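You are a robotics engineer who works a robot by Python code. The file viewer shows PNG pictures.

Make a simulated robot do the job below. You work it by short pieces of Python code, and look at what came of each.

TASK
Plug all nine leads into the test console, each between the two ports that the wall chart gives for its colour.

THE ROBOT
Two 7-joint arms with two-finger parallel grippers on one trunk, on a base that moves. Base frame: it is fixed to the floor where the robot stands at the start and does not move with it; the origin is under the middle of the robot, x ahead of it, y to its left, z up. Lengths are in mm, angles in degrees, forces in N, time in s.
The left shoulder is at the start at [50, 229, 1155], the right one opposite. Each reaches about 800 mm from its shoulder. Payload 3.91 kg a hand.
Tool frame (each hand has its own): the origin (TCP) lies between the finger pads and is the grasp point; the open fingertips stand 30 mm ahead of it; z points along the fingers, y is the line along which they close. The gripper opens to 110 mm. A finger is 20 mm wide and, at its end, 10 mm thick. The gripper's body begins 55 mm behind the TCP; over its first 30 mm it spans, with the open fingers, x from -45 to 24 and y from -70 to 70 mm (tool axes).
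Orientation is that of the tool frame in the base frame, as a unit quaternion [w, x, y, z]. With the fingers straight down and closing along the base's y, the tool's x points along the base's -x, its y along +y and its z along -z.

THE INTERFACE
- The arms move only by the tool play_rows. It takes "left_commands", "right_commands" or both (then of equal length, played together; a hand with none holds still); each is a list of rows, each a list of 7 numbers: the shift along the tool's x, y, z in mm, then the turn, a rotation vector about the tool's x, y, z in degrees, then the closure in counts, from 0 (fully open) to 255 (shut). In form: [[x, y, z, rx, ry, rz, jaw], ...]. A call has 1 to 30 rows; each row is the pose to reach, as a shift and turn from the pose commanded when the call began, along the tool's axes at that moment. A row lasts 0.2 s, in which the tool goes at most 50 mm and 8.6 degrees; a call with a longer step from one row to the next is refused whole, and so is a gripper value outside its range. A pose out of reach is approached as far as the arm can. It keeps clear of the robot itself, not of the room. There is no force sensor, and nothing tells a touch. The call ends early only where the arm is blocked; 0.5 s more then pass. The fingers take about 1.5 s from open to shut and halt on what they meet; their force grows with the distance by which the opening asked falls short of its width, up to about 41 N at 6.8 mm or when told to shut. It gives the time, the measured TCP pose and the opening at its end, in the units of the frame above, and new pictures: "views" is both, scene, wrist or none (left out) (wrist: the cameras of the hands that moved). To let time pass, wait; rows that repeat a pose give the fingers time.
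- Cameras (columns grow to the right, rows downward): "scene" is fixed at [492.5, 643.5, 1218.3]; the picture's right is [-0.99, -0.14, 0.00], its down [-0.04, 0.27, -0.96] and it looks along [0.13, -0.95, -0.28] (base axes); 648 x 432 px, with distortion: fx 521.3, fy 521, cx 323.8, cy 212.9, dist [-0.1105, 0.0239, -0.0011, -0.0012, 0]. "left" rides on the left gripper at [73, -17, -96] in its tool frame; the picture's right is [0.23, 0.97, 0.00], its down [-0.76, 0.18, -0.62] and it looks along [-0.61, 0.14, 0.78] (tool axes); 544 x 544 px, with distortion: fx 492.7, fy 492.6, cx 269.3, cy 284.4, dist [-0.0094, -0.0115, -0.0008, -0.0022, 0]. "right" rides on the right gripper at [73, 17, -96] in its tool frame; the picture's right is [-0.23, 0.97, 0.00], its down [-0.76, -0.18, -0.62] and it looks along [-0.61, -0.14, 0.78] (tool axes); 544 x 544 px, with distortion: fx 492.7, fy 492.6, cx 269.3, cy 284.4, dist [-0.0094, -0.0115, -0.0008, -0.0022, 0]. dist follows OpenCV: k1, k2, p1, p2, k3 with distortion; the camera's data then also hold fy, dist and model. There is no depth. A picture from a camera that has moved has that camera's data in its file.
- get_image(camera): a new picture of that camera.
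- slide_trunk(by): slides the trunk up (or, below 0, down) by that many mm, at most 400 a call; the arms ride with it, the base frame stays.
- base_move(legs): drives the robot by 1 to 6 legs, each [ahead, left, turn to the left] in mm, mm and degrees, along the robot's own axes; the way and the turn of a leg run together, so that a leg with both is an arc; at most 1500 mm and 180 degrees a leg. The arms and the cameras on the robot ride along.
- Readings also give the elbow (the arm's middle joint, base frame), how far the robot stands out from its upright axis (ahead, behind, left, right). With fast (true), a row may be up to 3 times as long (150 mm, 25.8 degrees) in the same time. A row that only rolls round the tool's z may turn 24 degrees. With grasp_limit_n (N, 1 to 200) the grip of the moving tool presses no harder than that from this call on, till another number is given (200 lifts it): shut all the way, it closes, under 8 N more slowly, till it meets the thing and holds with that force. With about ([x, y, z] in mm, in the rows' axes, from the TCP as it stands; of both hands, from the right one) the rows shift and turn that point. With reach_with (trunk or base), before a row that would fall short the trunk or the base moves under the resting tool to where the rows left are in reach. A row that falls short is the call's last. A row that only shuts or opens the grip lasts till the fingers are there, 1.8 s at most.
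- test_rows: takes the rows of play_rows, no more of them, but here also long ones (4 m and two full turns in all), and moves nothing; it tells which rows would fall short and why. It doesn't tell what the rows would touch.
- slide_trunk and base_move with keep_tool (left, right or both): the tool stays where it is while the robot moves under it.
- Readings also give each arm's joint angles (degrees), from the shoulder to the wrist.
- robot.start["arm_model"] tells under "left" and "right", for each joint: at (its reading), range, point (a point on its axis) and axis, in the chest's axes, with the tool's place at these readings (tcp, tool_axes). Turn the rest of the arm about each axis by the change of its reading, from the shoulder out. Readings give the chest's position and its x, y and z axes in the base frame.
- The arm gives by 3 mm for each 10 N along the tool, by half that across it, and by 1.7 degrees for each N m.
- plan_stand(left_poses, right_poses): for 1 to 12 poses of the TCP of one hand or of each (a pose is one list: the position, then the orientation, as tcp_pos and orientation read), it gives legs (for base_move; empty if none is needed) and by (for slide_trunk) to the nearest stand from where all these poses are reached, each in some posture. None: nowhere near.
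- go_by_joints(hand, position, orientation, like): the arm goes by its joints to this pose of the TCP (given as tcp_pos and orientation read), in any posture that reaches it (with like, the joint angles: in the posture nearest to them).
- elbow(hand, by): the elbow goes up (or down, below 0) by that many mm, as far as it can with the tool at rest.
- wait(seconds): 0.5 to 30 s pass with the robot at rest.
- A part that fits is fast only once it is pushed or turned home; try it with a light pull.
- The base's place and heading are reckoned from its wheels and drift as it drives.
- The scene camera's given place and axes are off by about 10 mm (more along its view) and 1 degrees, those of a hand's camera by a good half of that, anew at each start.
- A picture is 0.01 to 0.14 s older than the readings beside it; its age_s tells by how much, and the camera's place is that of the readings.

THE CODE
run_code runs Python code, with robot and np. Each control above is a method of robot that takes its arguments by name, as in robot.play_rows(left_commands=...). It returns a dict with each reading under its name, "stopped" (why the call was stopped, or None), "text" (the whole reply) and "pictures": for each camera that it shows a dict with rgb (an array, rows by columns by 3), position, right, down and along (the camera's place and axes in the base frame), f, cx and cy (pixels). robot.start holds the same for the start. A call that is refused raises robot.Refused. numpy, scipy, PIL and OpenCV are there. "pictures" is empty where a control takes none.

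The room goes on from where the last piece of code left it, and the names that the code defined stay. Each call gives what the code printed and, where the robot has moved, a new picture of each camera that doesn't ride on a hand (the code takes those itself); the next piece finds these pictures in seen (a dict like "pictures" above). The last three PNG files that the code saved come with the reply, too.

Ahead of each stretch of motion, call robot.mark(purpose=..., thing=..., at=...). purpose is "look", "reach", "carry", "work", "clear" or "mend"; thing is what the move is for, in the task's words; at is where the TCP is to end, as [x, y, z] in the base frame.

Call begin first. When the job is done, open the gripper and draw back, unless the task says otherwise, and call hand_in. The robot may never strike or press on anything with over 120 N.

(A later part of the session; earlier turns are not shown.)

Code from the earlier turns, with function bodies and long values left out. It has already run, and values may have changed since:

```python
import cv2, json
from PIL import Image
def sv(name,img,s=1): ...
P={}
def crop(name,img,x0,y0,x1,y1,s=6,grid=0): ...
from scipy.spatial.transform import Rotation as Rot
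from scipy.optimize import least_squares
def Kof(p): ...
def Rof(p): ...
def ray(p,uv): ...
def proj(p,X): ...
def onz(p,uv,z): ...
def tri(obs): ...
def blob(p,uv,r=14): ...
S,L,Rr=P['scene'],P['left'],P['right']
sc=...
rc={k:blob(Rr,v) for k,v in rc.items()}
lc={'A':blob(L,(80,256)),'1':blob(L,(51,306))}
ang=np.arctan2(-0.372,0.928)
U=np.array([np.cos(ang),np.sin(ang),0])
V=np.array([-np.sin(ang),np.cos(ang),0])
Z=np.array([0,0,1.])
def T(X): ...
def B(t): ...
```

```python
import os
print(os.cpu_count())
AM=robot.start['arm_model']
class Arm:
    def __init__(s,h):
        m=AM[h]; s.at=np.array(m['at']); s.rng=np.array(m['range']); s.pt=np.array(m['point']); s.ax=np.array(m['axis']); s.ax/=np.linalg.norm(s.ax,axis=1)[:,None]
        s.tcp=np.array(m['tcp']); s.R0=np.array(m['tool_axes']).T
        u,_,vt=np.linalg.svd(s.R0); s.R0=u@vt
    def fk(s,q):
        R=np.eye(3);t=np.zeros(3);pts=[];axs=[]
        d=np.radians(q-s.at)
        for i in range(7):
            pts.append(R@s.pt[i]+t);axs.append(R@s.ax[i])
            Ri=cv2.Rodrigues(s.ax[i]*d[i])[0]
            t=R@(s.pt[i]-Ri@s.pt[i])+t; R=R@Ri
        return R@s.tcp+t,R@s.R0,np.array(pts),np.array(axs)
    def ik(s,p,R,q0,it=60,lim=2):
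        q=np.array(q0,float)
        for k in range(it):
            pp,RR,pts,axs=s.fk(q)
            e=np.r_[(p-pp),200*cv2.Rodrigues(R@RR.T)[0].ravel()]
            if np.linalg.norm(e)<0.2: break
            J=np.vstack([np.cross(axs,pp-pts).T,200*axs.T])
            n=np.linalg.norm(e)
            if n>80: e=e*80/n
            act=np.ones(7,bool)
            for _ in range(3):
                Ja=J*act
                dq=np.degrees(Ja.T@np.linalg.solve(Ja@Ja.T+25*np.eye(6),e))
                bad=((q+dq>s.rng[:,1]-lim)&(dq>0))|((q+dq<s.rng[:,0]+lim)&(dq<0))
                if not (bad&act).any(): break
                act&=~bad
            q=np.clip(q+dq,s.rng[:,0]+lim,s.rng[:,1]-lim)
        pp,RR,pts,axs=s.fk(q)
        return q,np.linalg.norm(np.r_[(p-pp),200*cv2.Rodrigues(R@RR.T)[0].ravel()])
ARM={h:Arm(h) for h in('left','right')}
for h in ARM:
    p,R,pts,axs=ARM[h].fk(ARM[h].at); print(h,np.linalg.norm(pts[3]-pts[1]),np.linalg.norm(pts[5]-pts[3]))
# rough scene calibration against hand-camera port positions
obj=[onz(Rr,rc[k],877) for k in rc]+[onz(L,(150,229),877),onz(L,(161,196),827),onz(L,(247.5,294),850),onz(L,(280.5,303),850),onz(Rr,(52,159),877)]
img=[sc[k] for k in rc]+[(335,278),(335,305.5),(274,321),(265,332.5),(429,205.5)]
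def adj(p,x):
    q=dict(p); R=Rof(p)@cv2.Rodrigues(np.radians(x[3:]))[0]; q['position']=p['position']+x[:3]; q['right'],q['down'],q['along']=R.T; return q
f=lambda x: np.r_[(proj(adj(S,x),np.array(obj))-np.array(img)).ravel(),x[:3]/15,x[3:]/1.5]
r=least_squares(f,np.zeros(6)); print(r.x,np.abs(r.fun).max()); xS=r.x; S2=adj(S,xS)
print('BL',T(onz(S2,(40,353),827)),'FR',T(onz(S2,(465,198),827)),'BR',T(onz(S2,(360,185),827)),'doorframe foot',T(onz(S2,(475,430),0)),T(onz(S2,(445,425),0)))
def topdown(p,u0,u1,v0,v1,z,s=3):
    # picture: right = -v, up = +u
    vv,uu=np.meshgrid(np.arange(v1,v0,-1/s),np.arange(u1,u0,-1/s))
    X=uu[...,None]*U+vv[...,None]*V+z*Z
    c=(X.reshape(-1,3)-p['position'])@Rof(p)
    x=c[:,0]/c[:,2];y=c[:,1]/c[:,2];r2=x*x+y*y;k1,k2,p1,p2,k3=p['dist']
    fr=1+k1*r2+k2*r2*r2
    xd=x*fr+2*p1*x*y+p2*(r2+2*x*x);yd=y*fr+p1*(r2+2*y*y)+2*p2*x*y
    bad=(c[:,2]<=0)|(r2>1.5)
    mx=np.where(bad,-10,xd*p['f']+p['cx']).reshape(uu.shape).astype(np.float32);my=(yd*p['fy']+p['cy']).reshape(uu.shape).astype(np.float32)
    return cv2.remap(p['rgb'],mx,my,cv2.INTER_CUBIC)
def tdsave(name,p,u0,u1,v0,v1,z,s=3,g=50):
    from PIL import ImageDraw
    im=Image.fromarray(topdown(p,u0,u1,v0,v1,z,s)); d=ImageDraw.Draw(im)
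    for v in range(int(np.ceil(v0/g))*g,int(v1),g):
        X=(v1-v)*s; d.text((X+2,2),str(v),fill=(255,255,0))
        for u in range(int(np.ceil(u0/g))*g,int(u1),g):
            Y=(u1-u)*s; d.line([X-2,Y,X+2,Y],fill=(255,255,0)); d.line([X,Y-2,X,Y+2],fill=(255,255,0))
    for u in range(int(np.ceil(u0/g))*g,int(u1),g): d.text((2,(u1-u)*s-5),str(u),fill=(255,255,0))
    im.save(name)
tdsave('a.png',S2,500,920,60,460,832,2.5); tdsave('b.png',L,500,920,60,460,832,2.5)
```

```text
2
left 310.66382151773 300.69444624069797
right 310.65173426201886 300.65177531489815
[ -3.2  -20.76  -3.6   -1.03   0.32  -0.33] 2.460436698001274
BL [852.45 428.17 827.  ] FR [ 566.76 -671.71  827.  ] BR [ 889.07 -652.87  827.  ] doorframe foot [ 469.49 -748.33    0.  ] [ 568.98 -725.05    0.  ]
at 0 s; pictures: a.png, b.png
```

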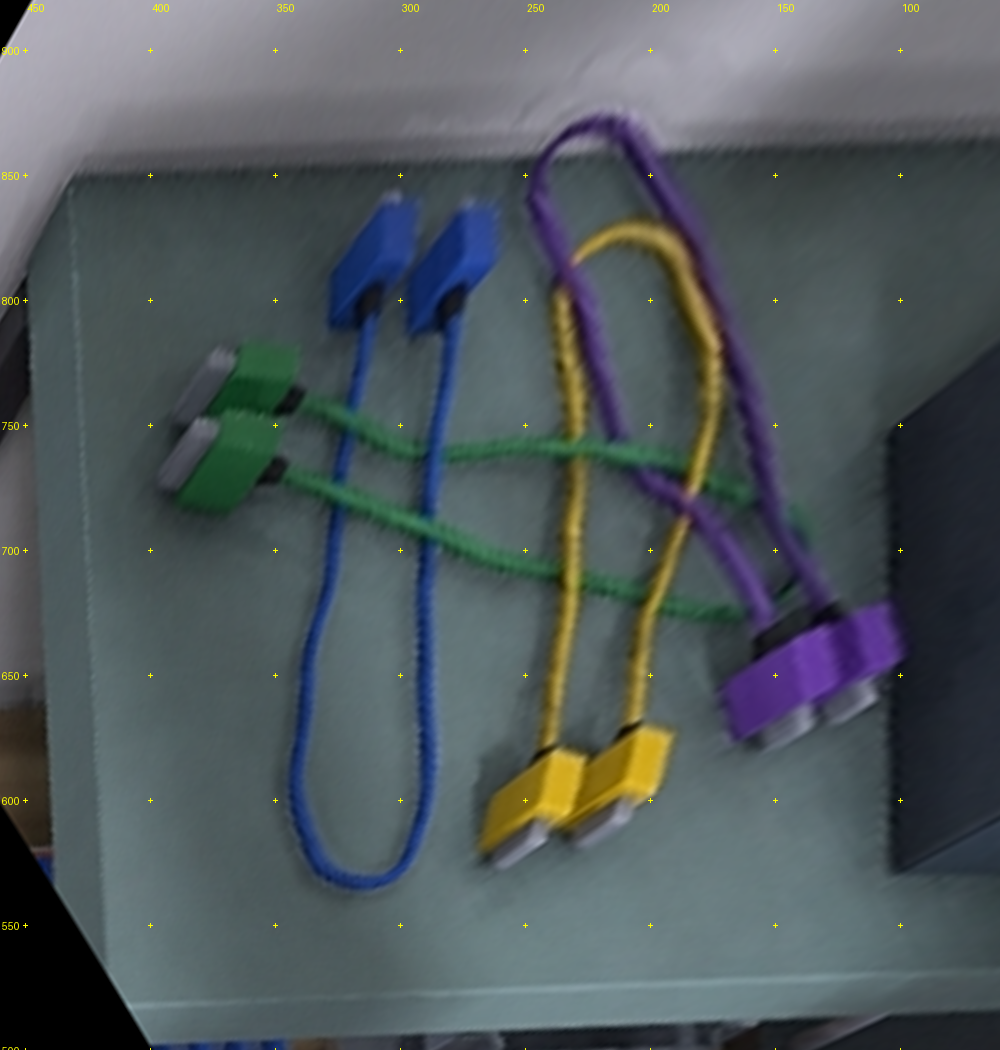

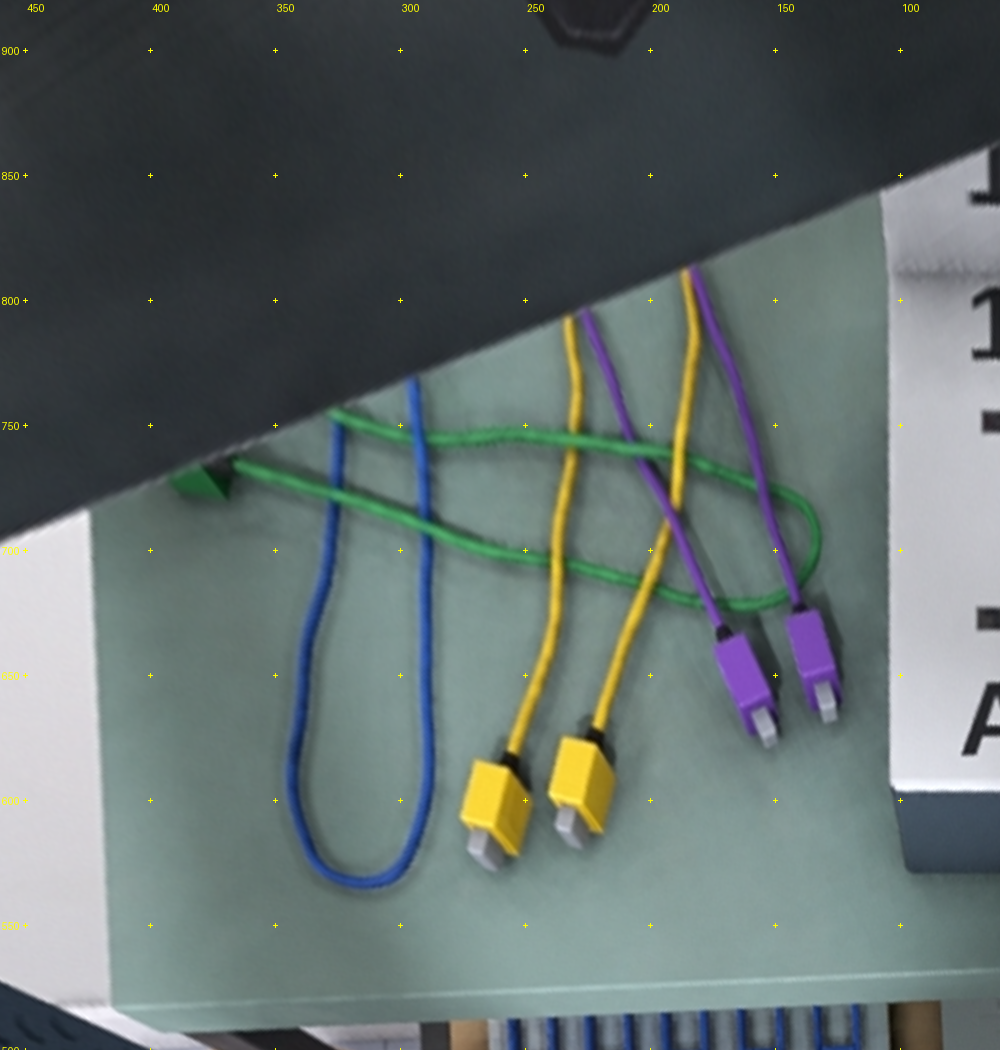

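```python
def toolR(a,w,th):
    # a: plug axis (to tip), w: plug wide axis on the camera side; tool z is th from a, away from w
    a=np.array(a,float);a/=np.linalg.norm(a);w=np.array(w,float);w-=a*(w@a);w/=np.linalg.norm(w)
    t=np.radians(th); z=a*np.cos(t)-w*np.sin(t); x=a*np.sin(t)+w*np.cos(t)
    return np.array([x,np.cross(z,x),z]).T
def pose_pick(c,yaw,th=42):
    a=np.array([np.cos(np.radians(yaw)),np.sin(np.radians(yaw)),0]);R=toolR(a,[0,0,1],th)
    return np.array(c,float)-R[:,2]*25,R
def pose_ins(c,side,th=42):
    R=toolR([0,0,-1],[0,side,0],th); return np.array([c[0],c[1],890.])-R[:,2]*25,R
rng=np.random.default_rng(0)
def sols(h,p,R,n=25):
    out=[];A=ARM[h]
    for i in range(n):
        q0=A.rng[:,0]+(A.rng[:,1]-A.rng[:,0])*rng.uniform(.1,.9,7)
        q,e=A.ik(p,R,q0,80)
        if e<1: out.append(q)
    return out
def margin(h,q): A=ARM[h]; m=np.minimum(q-A.rng[:,0],A.rng[:,1]-q); return m.min()
tests={'P1':pose_pick((650,133,838),-165),'P2':pose_pick((642,160,838),-158),'Y1':pose_pick((603,224,838),165),'G1':pose_pick((765,375,838),75),'B1':pose_pick((805,285,838),-3),
'E':pose_ins((633,-136),1),'8':pose_ins((703,-282),1),'A':pose_ins((633,60),1),'2':pose_ins((703,11),1)}
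for ch in [(190,-60,1153),(190,-60,1230)]:
    print(ch)
    for k,(p,R) in tests.items():
        s=sols('left',p-np.array(ch),R,16)
        s.sort(key=lambda q:-margin('left',q))
        print(k,len(s),[ (np.round(q).astype(int).tolist(),np.round(ARM['left'].fk(q)[2][3]+ch).astype(int).tolist()) for q in s[:2]])
```

```text
(190, -60, 1153)
P1 6 [([77, 19, -103, 38, 123, -110, 35], [532, 250, 1083]), ([77, 19, -101, 38, -59, 111, -145], [530, 251, 1079])]
P2 6 [([84, 25, -120, 45, -41, 102, -145], [526, 283, 1111]), ([79, 27, -106, 45, 128, -106, 39], [519, 291, 1092])]
Y1 4 [([87, 28, -122, 61, -63, 106, -166], [522, 298, 1129]), ([95, -19, 141, 61, 26, 90, 148], [538, 82, 1162])]
G1 9 [([87, 38, -119, 73, 52, -82, -56], [494, 346, 1131]), ([36, -2, 13, 73, 128, 82, 59], [437, 160, 913])]
B1 13 [([68, 60, -91, 91, 36, -33, -122], [398, 428, 1088]), ([56, 59, -74, 91, -143, 37, 49], [387, 426, 1059])]
E 7 [([73, 25, -87, 96, 91, -48, -26], [516, 284, 1069]), ([61, 24, -72, 96, 82, -59, -27], [499, 275, 1019])]
8 9 [([79, -7, -92, 52, -72, 48, 138], [539, 110, 1092]), ([76, -7, -87, 52, 101, -51, -41], [536, 110, 1079])]
A 7 [([45, 49, -49, 104, -85, 71, 130], [402, 391, 1008]), ([74, 56, -88, 104, -68, 52, 125], [424, 414, 1101])]
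2 5 [([60, 37, -64, 86, -81, 67, 127], [468, 342, 1033]), ([56, 35, -57, 86, 94, -72, -53], [464, 334, 1015])]
(190, -60, 1230)
P1 0 []
P2 6 [([69, 16, -108, 23, 126, -105, 27], [522, 234, 1117]), ([64, 16, -80, 23, -80, 110, -151], [513, 236, 1099])]
Y1 12 [([80, 19, -134, 48, 124, -98, 6], [532, 255, 1167]), ([73, 23, -112, 48, 106, -106, 9], [517, 275, 1138])]
G1 14 [([34, 15, -16, 61, -26, -84, -97], [424, 244, 991]), ([56, 35, -76, 61, 21, -86, -69], [463, 330, 1085])]
B1 11 [([39, 51, -60, 81, 30, -32, -137], [380, 399, 1075]), ([21, 1, 22, 81, 15, -57, 150], [368, 182, 947])]
E 6 [([54, 22, -74, 90, 79, -53, -35], [481, 267, 1061]), ([40, 16, -55, 90, -113, 67, 141], [445, 238, 1007])]
8 9 [([75, -12, -105, 42, -56, 40, 125], [528, 86, 1146]), ([63, -12, -75, 42, 89, -52, -50], [508, 86, 1097])]
A 9 [([59, 52, -81, 97, -74, 50, 119], [419, 401, 1125]), ([36, 44, -48, 97, 89, -68, -59], [386, 375, 1049])]
2 8 [([60, 36, -77, 79, 105, -56, -63], [470, 337, 1105]), ([46, 30, -52, 79, 87, -70, -61], [446, 312, 1047])]
at 0 s; pictures: none, as the robot has not moved
```

```python
tgt=B([198,-60,0]); ph=ang
M=np.array([[np.sin(ph),-(1-np.cos(ph))],[1-np.cos(ph),np.sin(ph)]])/ph
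leg=np.linalg.solve(M,tgt[:2]); print(tgt,leg)
robot.mark(purpose='reach',thing='the leads beside the test console',at=B([611,-122,1124]).tolist())
r=robot.base_move(legs=[[float(leg[0]),float(leg[1]),float(np.degrees(ph))]])
print(r['text']); ST=r
HIST=[]
def snap(c):
    global ST
    r=robot.get_image(camera=c); p=dict(r['pictures'][c]); p['cam']=c
    p['st']={k:v for k,v in ST.items() if k not in('pictures','text')}
    HIST.append(p); return p
L1=snap('left');R1=snap('right')
sv('a.png',L1['rgb'],2);sv('b.png',R1['rgb'],2)
print(r.keys())
```

```text
[ 161.46 -129.36    0.  ] [184.16 -97.02]
time_s: 1.9
left_tcp_pos: [521.1, -343.4, 1123.9]
left_orientation: [0.0, 0.193, 0.981, 0.0]
left_opening: 110.2
left_joint angles: [106.7, 2.8, -81.1, 80.7, -74.7, 101.9, -99.1]
left_elbow: [570.0, -54.5, 1246.6]
right_tcp_pos: [341.5, -577.5, 1185.2]
right_orientation: [0.0, 0.193, 0.981, 0.0]
right_opening: 110.2
right_joint angles: [-3.1, 120.4, 27.9, 111.3, -52.6, 98.5, -147.3]
right_elbow: [48.0, -616.3, 1319.8]
trunk travel left (down, up): [-375.0, 128.0]
robot x, y, heading: [165.0, -126.6, -22.4]
stands out: [457.0, 295.0, 295.0, 566.0]
chest position: [162.7, -130.3, 1154.6]
chest axes: [[0.9252, -0.3795, -0.0003], [0.3795, 0.9252, 0.0002], [0.0002, -0.0003, 1.0]]
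dict_keys(['stopped', 'text', 'time_s', 'left_tcp_pos', 'left_orientation', 'left_opening', 'left_joint angles', 'left_elbow', 'right_tcp_pos', 'right_orientation', 'right_opening', 'right_joint angles', 'right_elbow', 'trunk travel left (down, up)', 'robot x, y, heading', 'stands out', 'chest position', 'chest axes', 'pictures'])
at 2 s; pictures: scene, a.png, b.png
```

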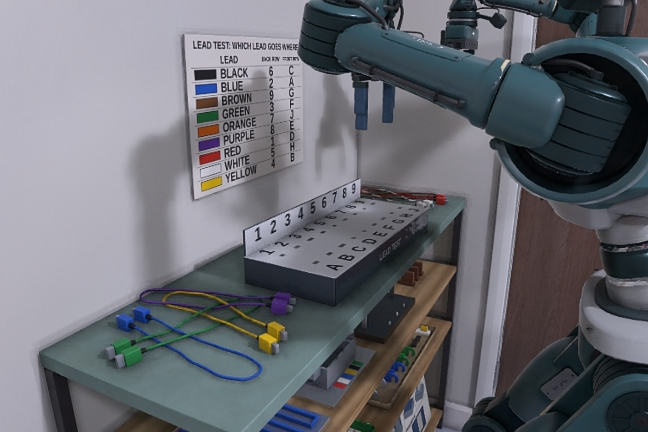

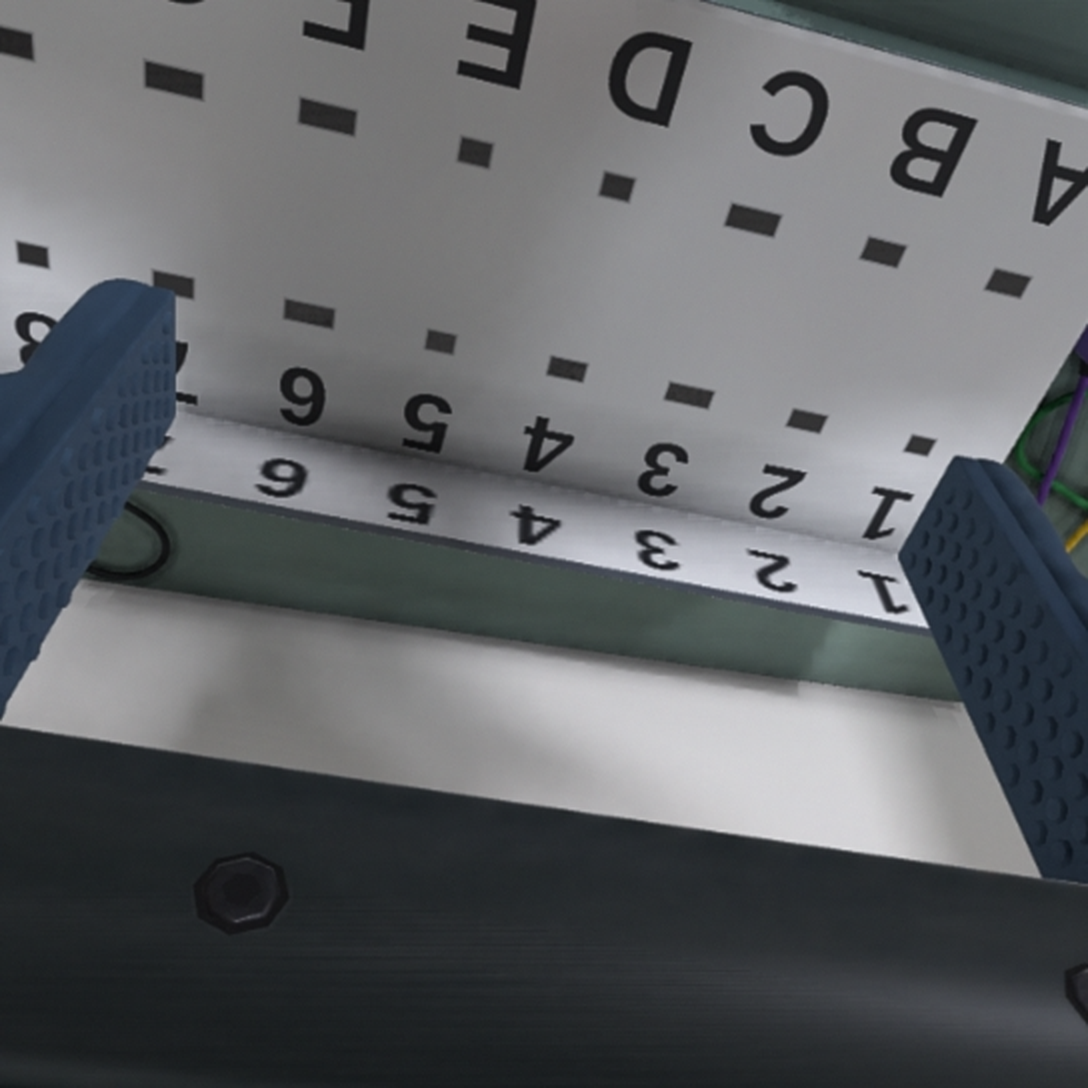

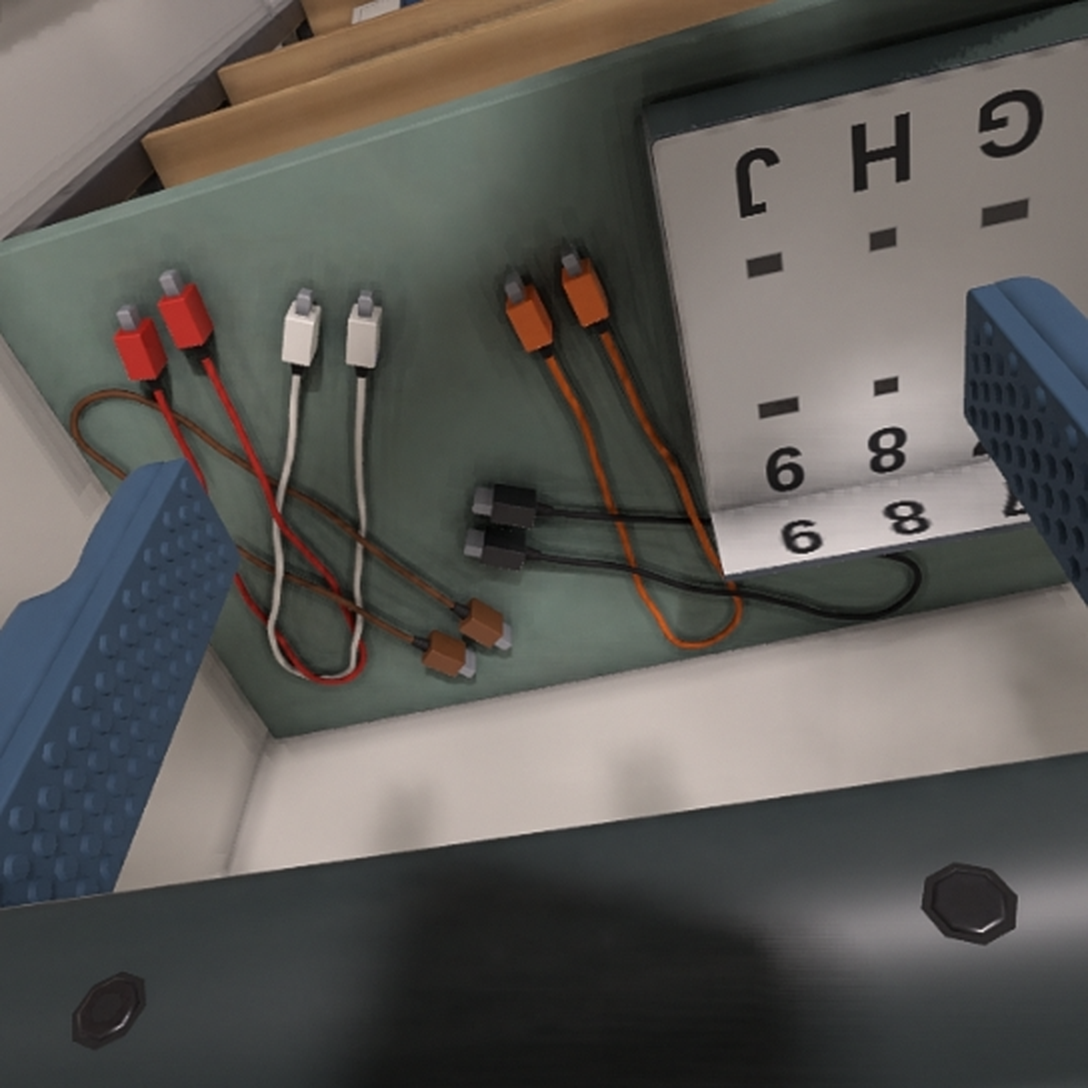

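```python
tdsave('a.png',R1,520,920,-720,-240,832,2.6)
crop('b.png',seen['scene']['rgb'],290,0,530,135,6,10)
print(T(onz(R1,(137,369),827)),T(onz(R1,(0,162),827)),T(onz(R1,(530,294),827)),T(onz(L1,(45,290),827)),T(onz(L1,(475,351),827)))
```

```text
[ 912.08 -688.43  827.  ] [ 598.07 -699.63  827.  ] [ 899.3  -175.02  827.  ] [ 904.17 -296.3   827.  ] [889.36 180.46 827.  ]
at 2 s; pictures: a.png, b.png
```

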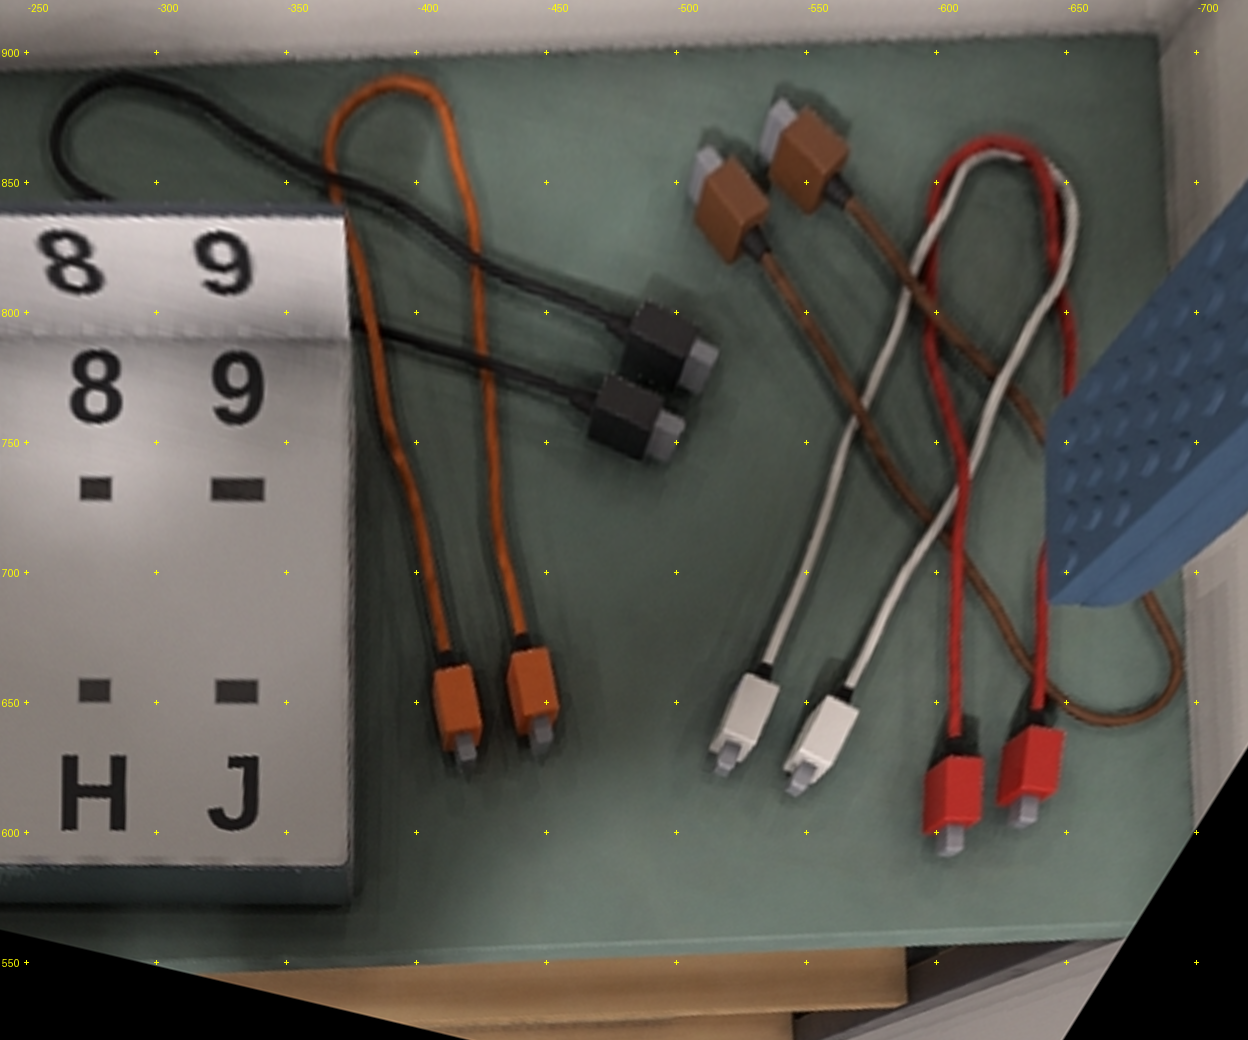

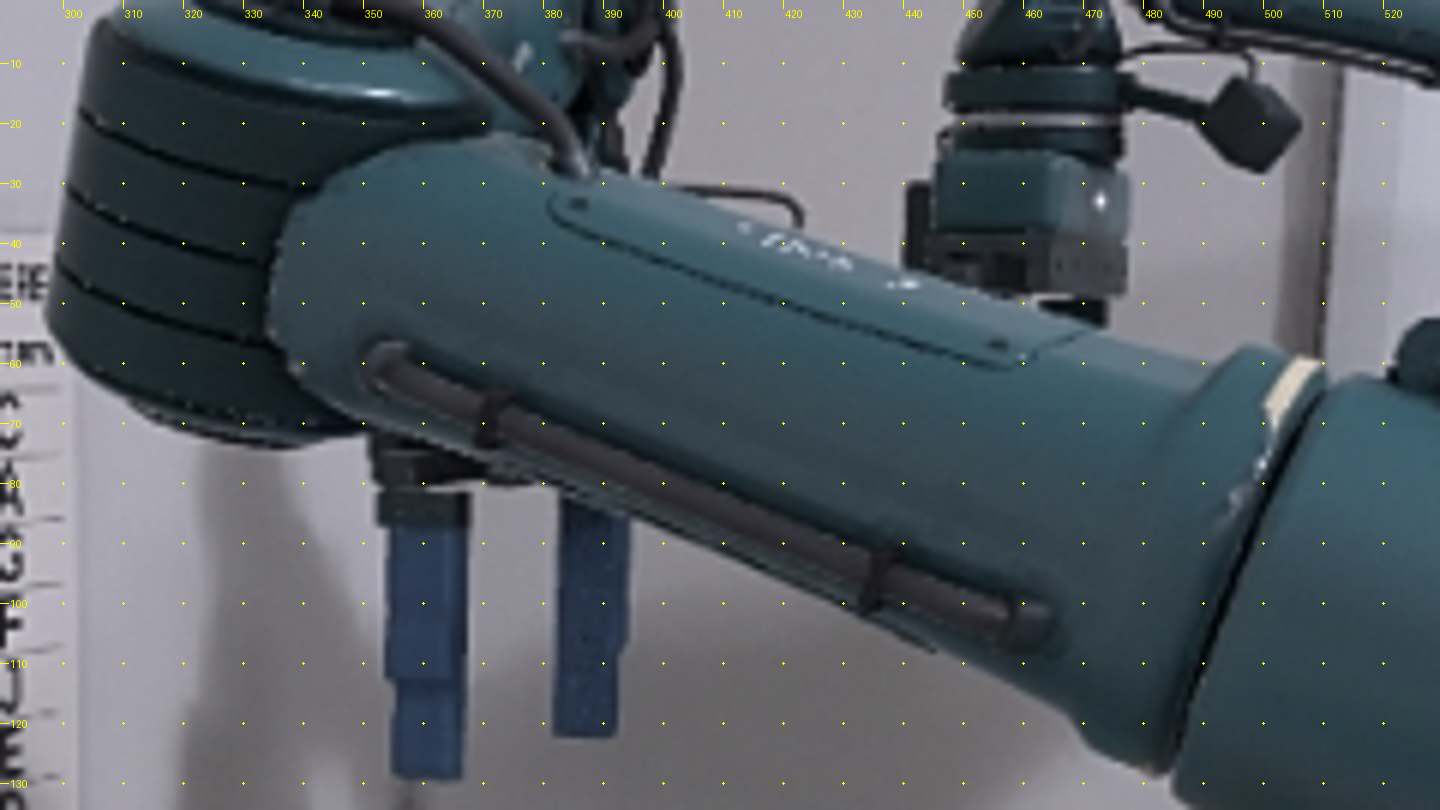

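```python
TB=np.array([U,V,Z]).T   # table->base rotation
def q2R(q): return Rot.from_quat([q[1],q[2],q[3],q[0]]).as_matrix()
def R2q(R): q=Rot.from_matrix(R).as_quat(); return [float(q[3]),float(q[0]),float(q[1]),float(q[2])]
def chest(): 
    R=np.array(ST['chest axes']).T; u,_,vt=np.linalg.svd(R); return TB.T@np.array(ST['chest position']),TB.T@(u@vt)
def fkT(h,q):
    c,Rc=chest(); p,R,pts,axs=ARM[h].fk(np.array(q,float)); return c+Rc@p,Rc@R,c+pts@Rc.T
def ikT(h,p,R,q0,**k):
    c,Rc=chest(); return ARM[h].ik(Rc.T@(p-c),Rc.T@R,q0,**k)
def box(x,y,z,n=3): return np.array([[a,b,c] for a in np.linspace(*x,n) for b in np.linspace(*y,n) for c in np.linspace(*z,n)])
def handpts(h,op=110):
    s=-1 if h=='left' else 1
    pts=[box((-10,10),(op/2,op/2+10),(2,30)),box((-10,10),(-op/2-10,-op/2),(2,30)),box((-12,12),(-op/2-16,op/2+16),(-55,2)),
         box((-24,24),(-70,70),(-100,-55),5),box((-45,-24),(-25,25),(-100,-62)),box((64,102),(s*19-18,s*19+18),(-128,-88))]
    a=np.linspace(0,2*np.pi,12,endpoint=False)
    pts+=[np.c_[40*np.cos(a),40*np.sin(a),np.full(12,z)] for z in(-100,-135)]
    return np.vstack(pts)
def sim_joint(h,q0,q1,n=11):
    for t in np.linspace(0,1,n):
        q=q0+(q1-q0)*t; p,R,pts=fkT(h,q); H=p+handpts(h)@R.T
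        print(np.round(t,1),np.round(p),'wrist',np.round(pts[5]),'elb',np.round(pts[3]),'maxu %.0f minz %.0f minv %.0f'%(H[:,0].max(),H[:,2].min(),H[:,1].min()))
q0=np.array(ST['left_joint angles'])
p,R=pose_pick((630,150,838+110),-165,55)
q1,e=ikT('left',p,R,[80,19,-103,45,123,-105,35]);print(q1,e)
sim_joint('left',q0,q1)
print('right hand',T(ST['right_tcp_pos']),T(ST['right_elbow']))
```

```text
[  93.94   39.78 -102.03   78.14  122.99 -102.52   54.1 ] 0.01085438223647584
0.0 [ 611. -125. 1124.] wrist [ 611. -125. 1314.] elb [ 548.  161. 1247.] maxu 656 minz 1094 minv -196
0.1 [ 585. -175. 1133.] wrist [ 637. -100. 1300.] elb [ 550.  181. 1239.] maxu 661 minz 1085 minv -246
0.2 [ 588. -214. 1178.] wrist [ 660.  -74. 1285.] elb [ 551.  201. 1232.] maxu 693 minz 1139 minv -277
0.3 [ 637. -227. 1232.] wrist [ 681.  -46. 1268.] elb [ 550.  221. 1224.] maxu 731 minz 1196 minv -271
0.4 [ 722. -205. 1262.] wrist [ 700.  -17. 1250.] elb [ 547.  240. 1215.] maxu 809 minz 1189 minv -239
0.5 [ 815. -147. 1243.] wrist [ 716.   14. 1231.] elb [ 544.  260. 1207.] maxu 860 minz 1164 minv -179
0.6 [ 877.  -68. 1176.] wrist [ 729.   46. 1211.] elb [ 538.  279. 1199.] maxu 931 minz 1109 minv -111
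0.7 [ 882.   14. 1084.] wrist [ 739.   79. 1190.] elb [ 532.  297. 1191.] maxu 947 minz 1030 minv -44
0.8 [ 828.   80. 1000.] wrist [ 745.  113. 1168.] elb [ 524.  315. 1183.] maxu 877 minz 967 minv 11
0.9 [737. 124. 958.] wrist [ 749.  147. 1146.] elb [ 514.  333. 1175.] maxu 789 minz 920 minv 53
1.0 [644. 154. 968.] wrist [ 749.  182. 1124.] elb [ 503.  349. 1168.] maxu 751 minz 938 minv 82
right hand [ 531.86 -408.97 1185.2 ] [ 273.87 -554.19 1319.8 ]
at 2 s; pictures: none, as the robot has not moved
```

```python
def path_stats(h,q0,q1,n=21):
    ps=[];mu=-1e9;mz=1e9;mv=1e9
    for t in np.linspace(0,1,n):
        p,R,pts=fkT(h,q0+(q1-q0)*t);H=p+handpts(h)@R.T;ps.append(p);mu=max(mu,H[:,0].max());mz=min(mz,H[:,2].min());mv=min(mv,H[:,1].min())
    ps=np.array(ps);d=ps[-1]-ps[0];t=np.clip((ps-ps[0])@d/(d@d),0,1)
    return np.linalg.norm(ps-ps[0]-t[:,None]*d,axis=1).max(),mu,mz,mv
res=[]
for c in [(600,170,1000),(560,170,1000),(600,250,1020),(640,200,1000),(560,260,1040),(600,150,1080)]:
  for th in (90,70,110):
    for yaw in(-165,-110):
      p,R=pose_pick(c,yaw,th)
      for qi in ([80,50,-100,95,123,-90,60],[60,40,-70,95,140,-105,50],[100,50,-125,95,90,-70,60]):
        q1,e=ikT('left',p,R,qi)
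        if e<1 and q1[5]<0: res.append((path_stats('left',q0,q1),c,th,yaw,np.round(q1)))
res.sort(key=lambda r:r[0][0])
for r in res[:25]: print(np.round(r[0]),*r[1:])
```

```text
[ 133.  750.  992. -237.] (560, 170, 1000) 110 -165 [ 126.   62. -117.  141.   85.  -81.   92.]
[ 138.  782.  992. -241.] (600, 170, 1000) 110 -165 [ 124.   58. -117.  133.   84.  -79.   88.]
[ 153.  807.  991. -260.] (600, 170, 1000) 110 -110 [ 121.   44. -117.  121.   95.  -91.  142.]
[ 153.  774.  989. -257.] (560, 170, 1000) 110 -110 [ 123.   47. -116.  130.   96.  -93.  147.]
[ 156.  756.  992. -246.] (560, 170, 1000) 110 -165 [107.  64. -96. 141.  82. -91.  91.]
[ 158.  788.  992. -249.] (600, 170, 1000) 110 -165 [106.  61. -97. 133.  81. -89.  87.]
[ 165.  781.  988. -262.] (560, 170, 1000) 110 -110 [ 111.   50. -103.  130.   92. -101.  148.]
[ 166.  782.  988. -263.] (560, 170, 1000) 110 -110 [ 111.   50. -102.  130.   92. -102.  148.]
[ 167.  814.  990. -265.] (600, 170, 1000) 110 -110 [ 111.   47. -104.  121.   90. -100.  142.]
[ 172.  807.  993. -239.] (560, 170, 1000) 90 -110 [ 123.   60. -115.  126.  105.  -84.  132.]
[ 172.  806.  995. -245.] (560, 170, 1000) 90 -165 [ 122.   60. -115.  126.  105.  -84.   77.]
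[ 176.  823.  992. -237.] (640, 200, 1000) 110 -165 [ 123.   60. -118.  124.   84.  -77.   78.]
[ 183.  811.  992. -245.] (560, 170, 1000) 90 -110 [109.  62. -99. 126. 102. -91. 134.]
[ 183.  763.  992. -256.] (560, 170, 1000) 110 -165 [  84.   63.  -71.  141.   78. -101.   89.]
[ 186.  813.  995. -251.] (560, 170, 1000) 90 -165 [105.  62. -94. 126. 101. -93.  79.]
[ 186.  794.  992. -259.] (600, 170, 1000) 110 -165 [  84.   60.  -73.  133.   76. -100.   84.]
[ 186.  848.  992. -256.] (640, 200, 1000) 110 -110 [ 121.   46. -119.  113.   92.  -91.  132.]
[ 190.  822.  988. -273.] (600, 170, 1000) 110 -110 [  94.   48.  -85.  121.   84. -112.  141.]
[ 191.  837.  993. -244.] (600, 170, 1000) 90 -110 [ 121.   55. -115.  117.  106.  -83.  127.]
[ 192.  836.  995. -251.] (600, 170, 1000) 90 -165 [ 120.   55. -114.  117.  105.  -84.   72.]
[ 194.  828.  992. -245.] (640, 200, 1000) 110 -165 [105.  63. -97. 124.  79. -86.  77.]
[ 199.  779. 1072. -256.] (600, 150, 1080) 110 -165 [ 132.   54. -109.  127.   98.  -86.   85.]
[ 200.  854.  992. -260.] (640, 200, 1000) 110 -110 [ 110.   49. -105.  113.   87.  -99.  132.]
[ 202.  816.  991. -254.] (560, 170, 1000) 90 -110 [  89.   61.  -76.  126.   97. -101.  135.]
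[ 204.  841.  992. -249.] (600, 170, 1000) 90 -110 [ 108.   57. -100.  117.  101.  -91.  129.]
at 2 s; pictures: none, as the robot has not moved
```

```python
from scipy.spatial.transform import Slerp
def cur(h): return TB.T@np.array(ST[h+'_tcp_pos']),TB.T@q2R(ST[h+'_orientation'])
JAW={'left':0,'right':0}
def cnt(mm): return int(round(np.clip(255*(1-mm/110.2),0,255)))
def upd(r):
    global ST
    ST=r; return r
def brief(h):
    p,R=cur(h)
    print(h,'p',np.round(p,1),'open',ST[h+'_opening'],'q',np.round(ST[h+'_joint angles']).astype(int),'elb',np.round(T(ST[h+'_elbow'])),'chest z',ST['chest position'][2],'stopped',ST['stopped'],'t',ST['time_s'])
def mark(purpose,thing,p): robot.mark(purpose=purpose,thing=thing,at=[float(x) for x in np.round(TB@np.array(p,float),1)])
def gbj(h,p,R,like):
    r=upd(robot.go_by_joints(hand=h,position=(TB@p).tolist(),orientation=R2q(TB@R),like=[float(x) for x in like])); brief(h); return r
p,R=pose_pick((585,170,1000),-165,100)
q1,e=ikT('left',p,R,[108,60,-100,130,90,-90,85]); print(q1,e,path_stats('left',q0,q1))
mark('reach','purple lead, first plug',p)
gbj('left',p,R,q1); print(ST['text'])
L2=snap('left'); sv('a.png',L2['rgb'],2)
```

```text
[108.61  61.02 -98.74 128.09  91.8  -89.06  81.93] 0.0005042803125387454 (np.float64(172.8232560285809), np.float64(801.4002234716353), np.float64(993.3393260150225), np.float64(-249.40783674565125))
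left p [ 581.2  168.5 1023.4] open 110.2 q [105  61 -95 128  91 -91  82] elb [ 417.  429. 1198.] chest z 1156.1 stopped None t 6.7
time_s: 6.7
left_tcp_pos: [602.2, -59.9, 1023.4]
left_orientation: [0.085, 0.06, 0.995, -0.006]
left_opening: 110.2
left_joint angles: [104.6, 61.4, -94.7, 128.3, 90.7, -90.7, 82.0]
left_elbow: [546.4, 242.7, 1198.0]
right_tcp_pos: [341.5, -577.7, 1185.4]
right_orientation: [0.0, 0.193, 0.981, 0.0]
right_opening: 110.2
right_joint angles: [-3.1, 120.3, 27.8, 111.5, -52.8, 98.3, -147.3]
right_elbow: [44.9, -614.2, 1318.9]
trunk travel left (down, up): [-375.0, 128.0]
robot x, y, heading: [165.4, -127.0, -22.4]
stands out: [416.0, 295.0, 551.0, 566.0]
chest position: [162.8, -130.6, 1156.1]
chest axes: [[0.9251, -0.3798, 0.0], [0.3798, 0.9251, 0.0001], [0.0, -0.0001, 1.0]]
at 7 s; pictures: scene, a.png
```

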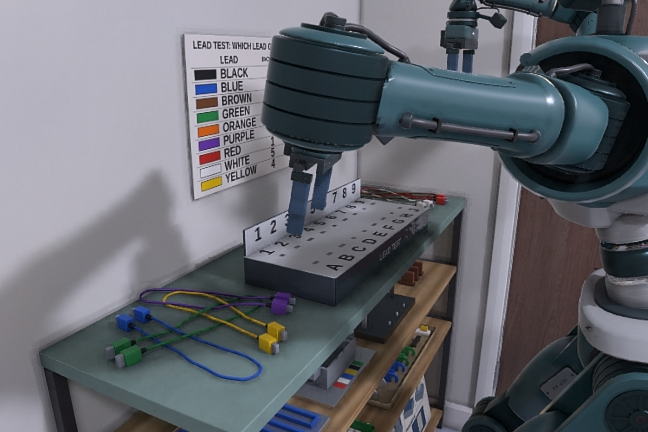

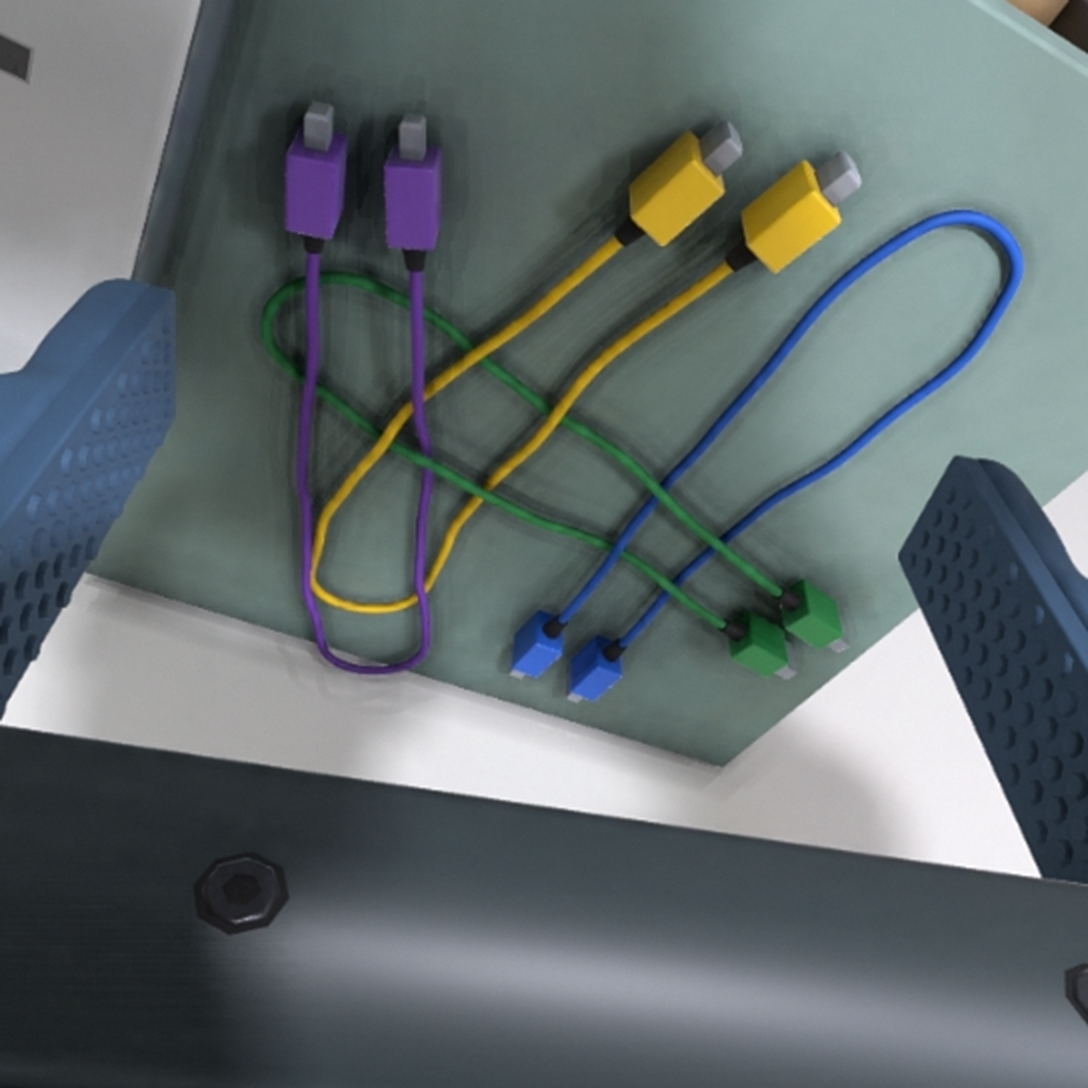

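```python
crop('a.png',L2['rgb'],130,40,240,145,10,10)
crop('b.png',L2['rgb'],300,50,440,150,9,10)
im1=L2['rgb'][120:260,0:110]; im2=L2['rgb'][205:345,434:544]
crop('c1.png',L2['rgb'],0,120,110,260,6,10);crop('c2.png',L2['rgb'],434,205,544,345,6,10)
def hcat(out,*fs):
    ims=[Image.open(f) for f in fs]; W=sum(i.width for i in ims);H=max(i.height for i in ims)
    o=Image.new('RGB',(W,H));x=0
    for i in ims:o.paste(i,(x,0));x+=i.width
    for f in fs: os.remove(f)
    o.save(out)
hcat('c.png','c1.png','c2.png')
pt,Rt=cur('left')
for X in [(10,55.1,30),(-10,55.1,30),(10,-55.1,30),(-10,-55.1,30)]: print(X,proj(L2,TB@(pt+Rt@np.array(X))))
print('cam in tool',Rt.T@(TB.T@L2['position']-pt),(Rt.T@TB.T@Rof(L2)).round(4).tolist())
for c,h in((L,'left'),(Rr,'right')):
    Rt0=q2R(robot.start[h+'_orientation']); print(Rt0.T@(c['position']-np.array(robot.start[h+'_tcp_pos'])),(Rt0.T@Rof(c)).round(4).tolist())
for c,h in((L1,'left'),(R1,'right')):
    Rt0=q2R(c['st'][h+'_orientation']); print(Rt0.T@(c['position']-np.array(c['st'][h+'_tcp_pos'])),(Rt0.T@Rof(c)).round(4).tolist())
r=robot.get_image(camera='left'); print({k:v for k,v in r.items() if k!='pictures'})
```

```text
(10, 55.1, 30) [[451.29 222.73]]
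(-10, 55.1, 30) [[423.51 274.5 ]]
(10, -55.1, 30) [[ 69.83 142.37]]
(-10, -55.1, 30) [[ 71.17 206.72]]
cam in tool [ 72.99 -15.47 -95.85] [[0.226, -0.7604, -0.6089], [0.9741, 0.1757, 0.1421], [-0.0011, -0.6252, 0.7804]]
[ 72.64 -16.45 -95.65] [[0.2267, -0.7635, -0.6048], [0.974, 0.1768, 0.1419], [-0.0014, -0.6212, 0.7836]]
[ 71.    16.41 -96.93] [[-0.2267, -0.7621, -0.6065], [0.974, -0.1782, -0.1402], [-0.0012, -0.6225, 0.7826]]
[ 71.99 -17.36 -96.5 ] [[0.2277, -0.7608, -0.6077], [0.9737, 0.178, 0.142], [0.0001, -0.6241, 0.7814]]
[ 73.54  16.25 -97.1 ] [[-0.2284, -0.7617, -0.6063], [0.9736, -0.1784, -0.1425], [0.0004, -0.6228, 0.7824]]
{'stopped': None, 'text': 'taken', 'taken': ''}
at 7 s; pictures: a.png, b.png, c.png
```

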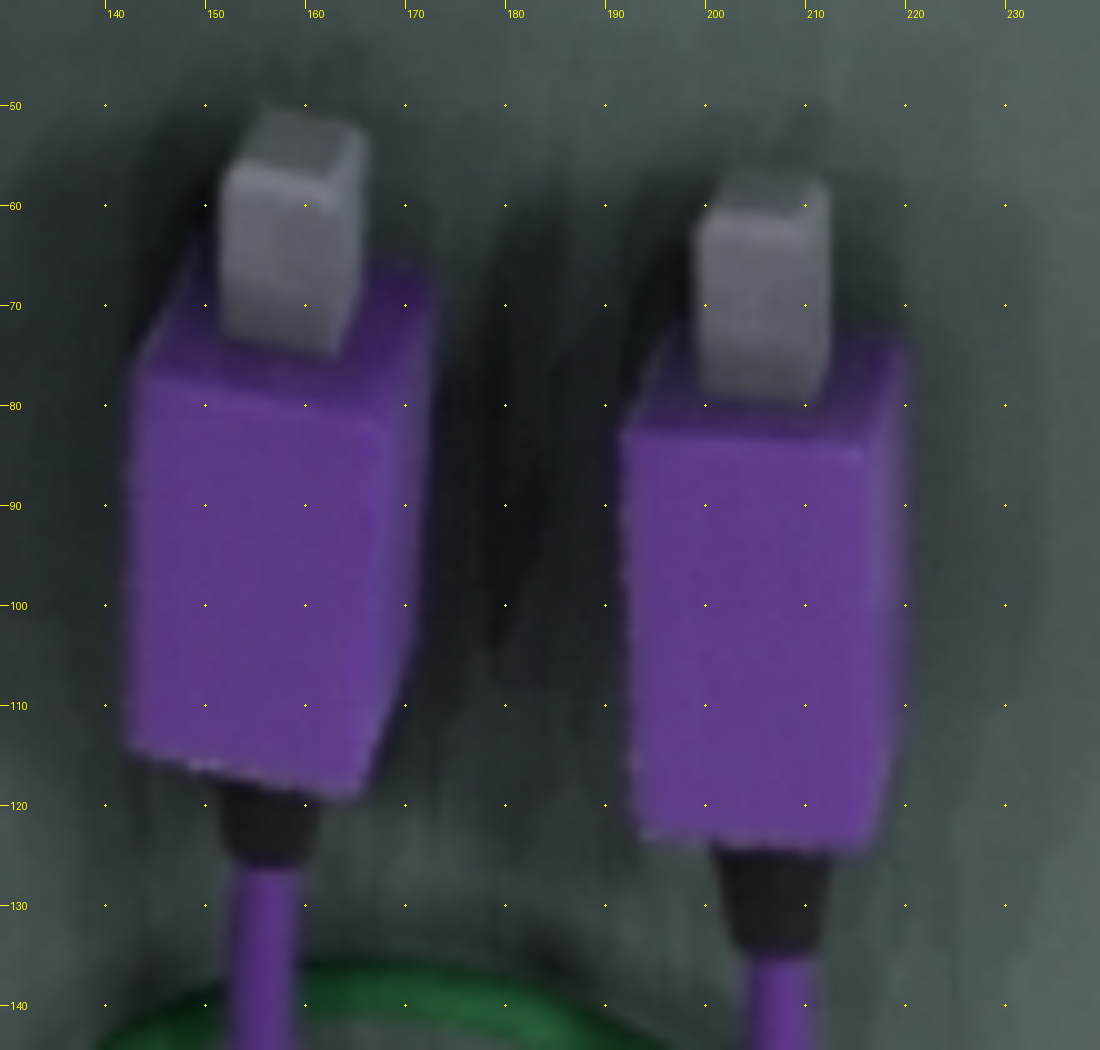

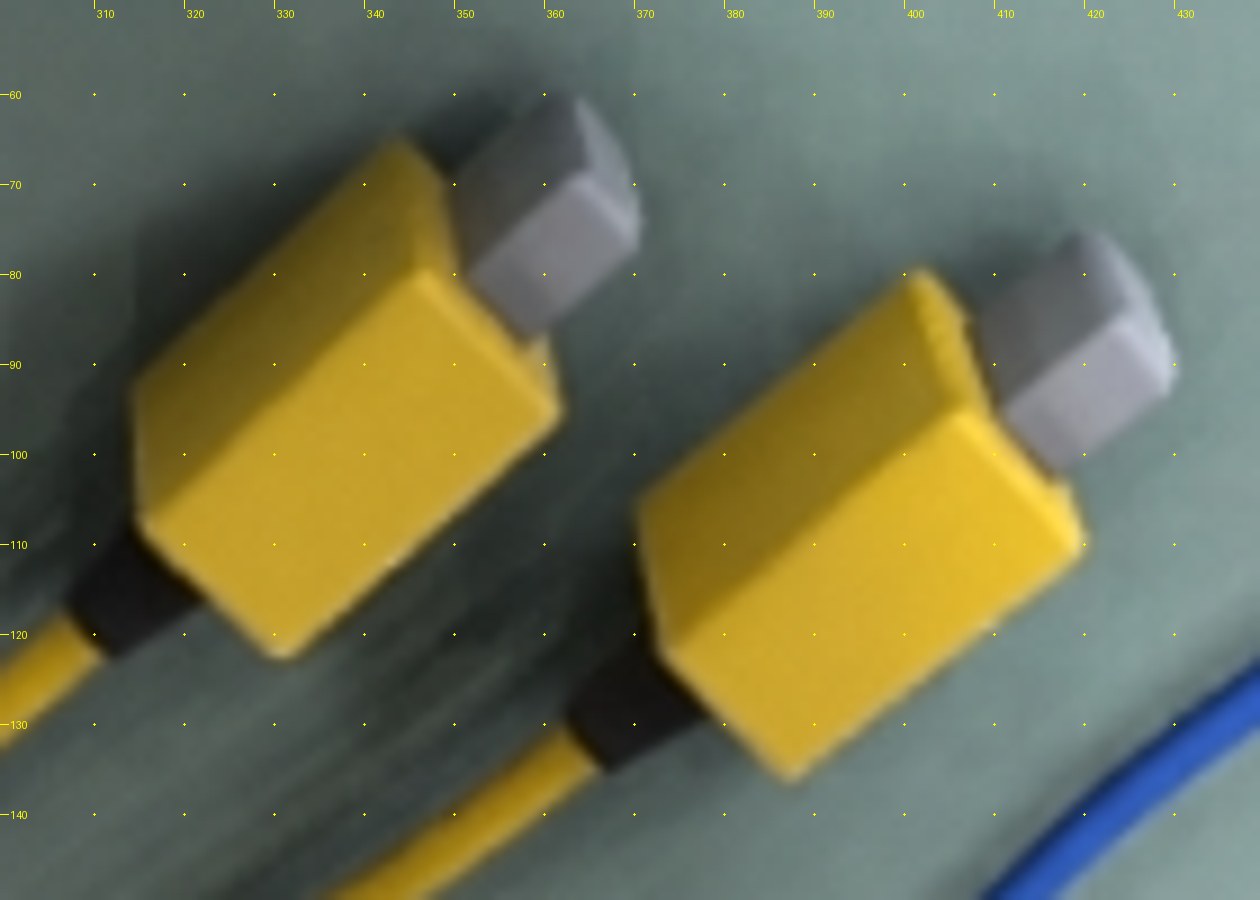

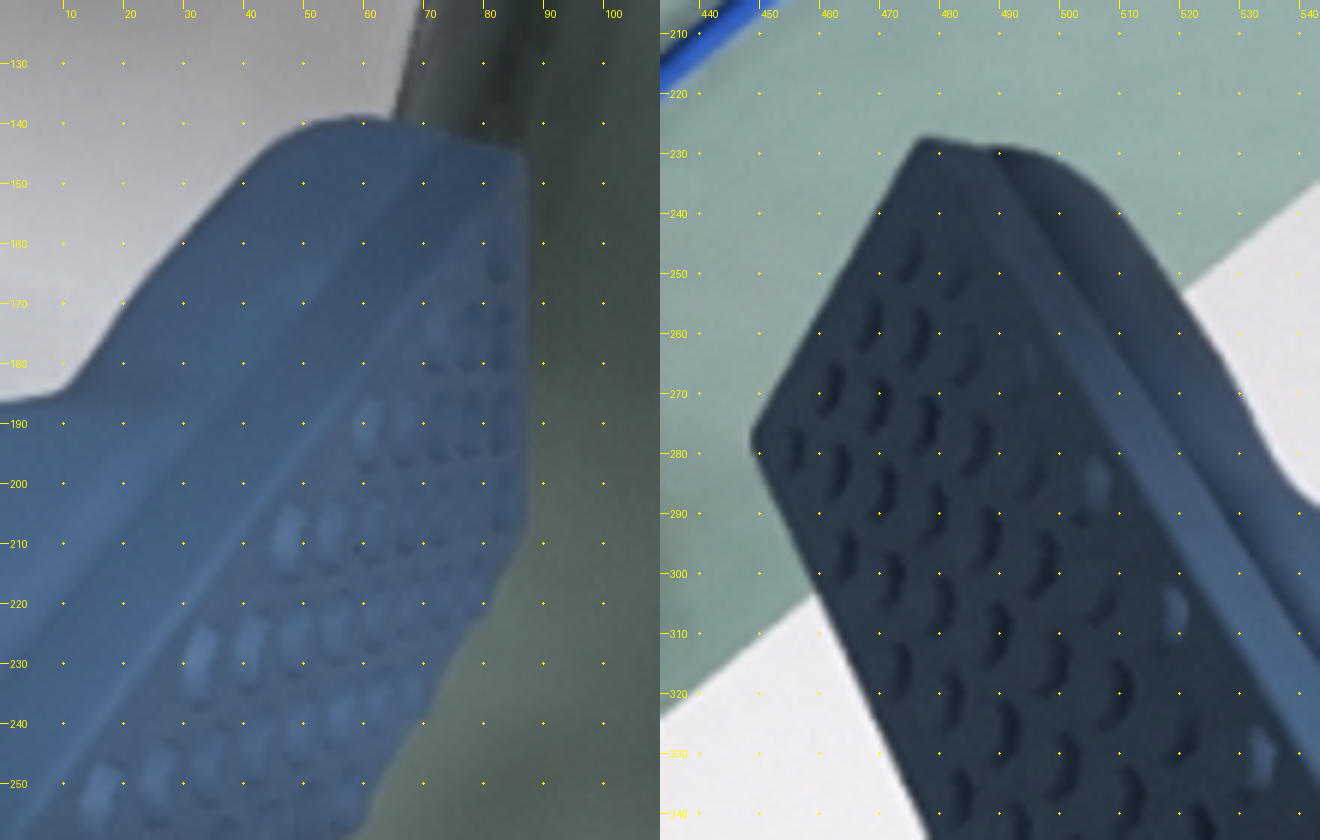

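```python
crop('c1.png',R1['rgb'],20,205,130,345,6,10);crop('c2.png',R1['rgb'],434,120,544,260,6,10);hcat('c.png','c1.png','c2.png')
FRONT='ABCDEFGHJ';BACK='123456789'
def port_local(k,pitch=49,gap=70):
    if k in FRONT: return np.array([-gap/2,(4-FRONT.index(k))*pitch,0])
    return np.array([gap/2,(4-BACK.index(k))*pitch,0])
l1={'G':(87,40),'F':(163,58),'E':(237,76),'D':(308,93),'C':(376,110),'B':(441,126),'A':(504,141),'8':(16,127),'6':(154,157),'5':(220,170),'4':(283,184),'3':(344,197),'2':(403,210),'1':(459,222)}
l1={k:blob(L1,v,20) for k,v in l1.items()}
r1={'J':(382,132),'H':(441,119),'G':(502,106),'9':(389,203),'8':(443,193)}
r1={k:blob(R1,v,16) for k,v in r1.items()}
print(l1,r1)
```

```text
{'G': array([86.52, 39.7 ]), 'F': array([163.26,  57.96]), 'E': array([237.1 ,  75.78]), 'D': array([307.97,  92.93]), 'C': array([375.94, 109.64]), 'B': array([441.07, 125.7 ]), 'A': array([503.47, 141.19]), '8': array([ 15.96, 126.92]), '6': array([154.19, 156.52]), '5': array([219.8 , 170.52]), '4': array([282.95, 184.14]), '3': array([344.07, 197.28]), '2': array([402.87, 210.02]), '1': array([459.51, 222.25])} {'J': array([381.83, 132.16]), 'H': array([441.04, 119.19]), 'G': array([502.1 , 105.96]), '9': array([388.77, 203.39]), '8': array([442.59, 192.56])}
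at 7 s; pictures: c.png
```

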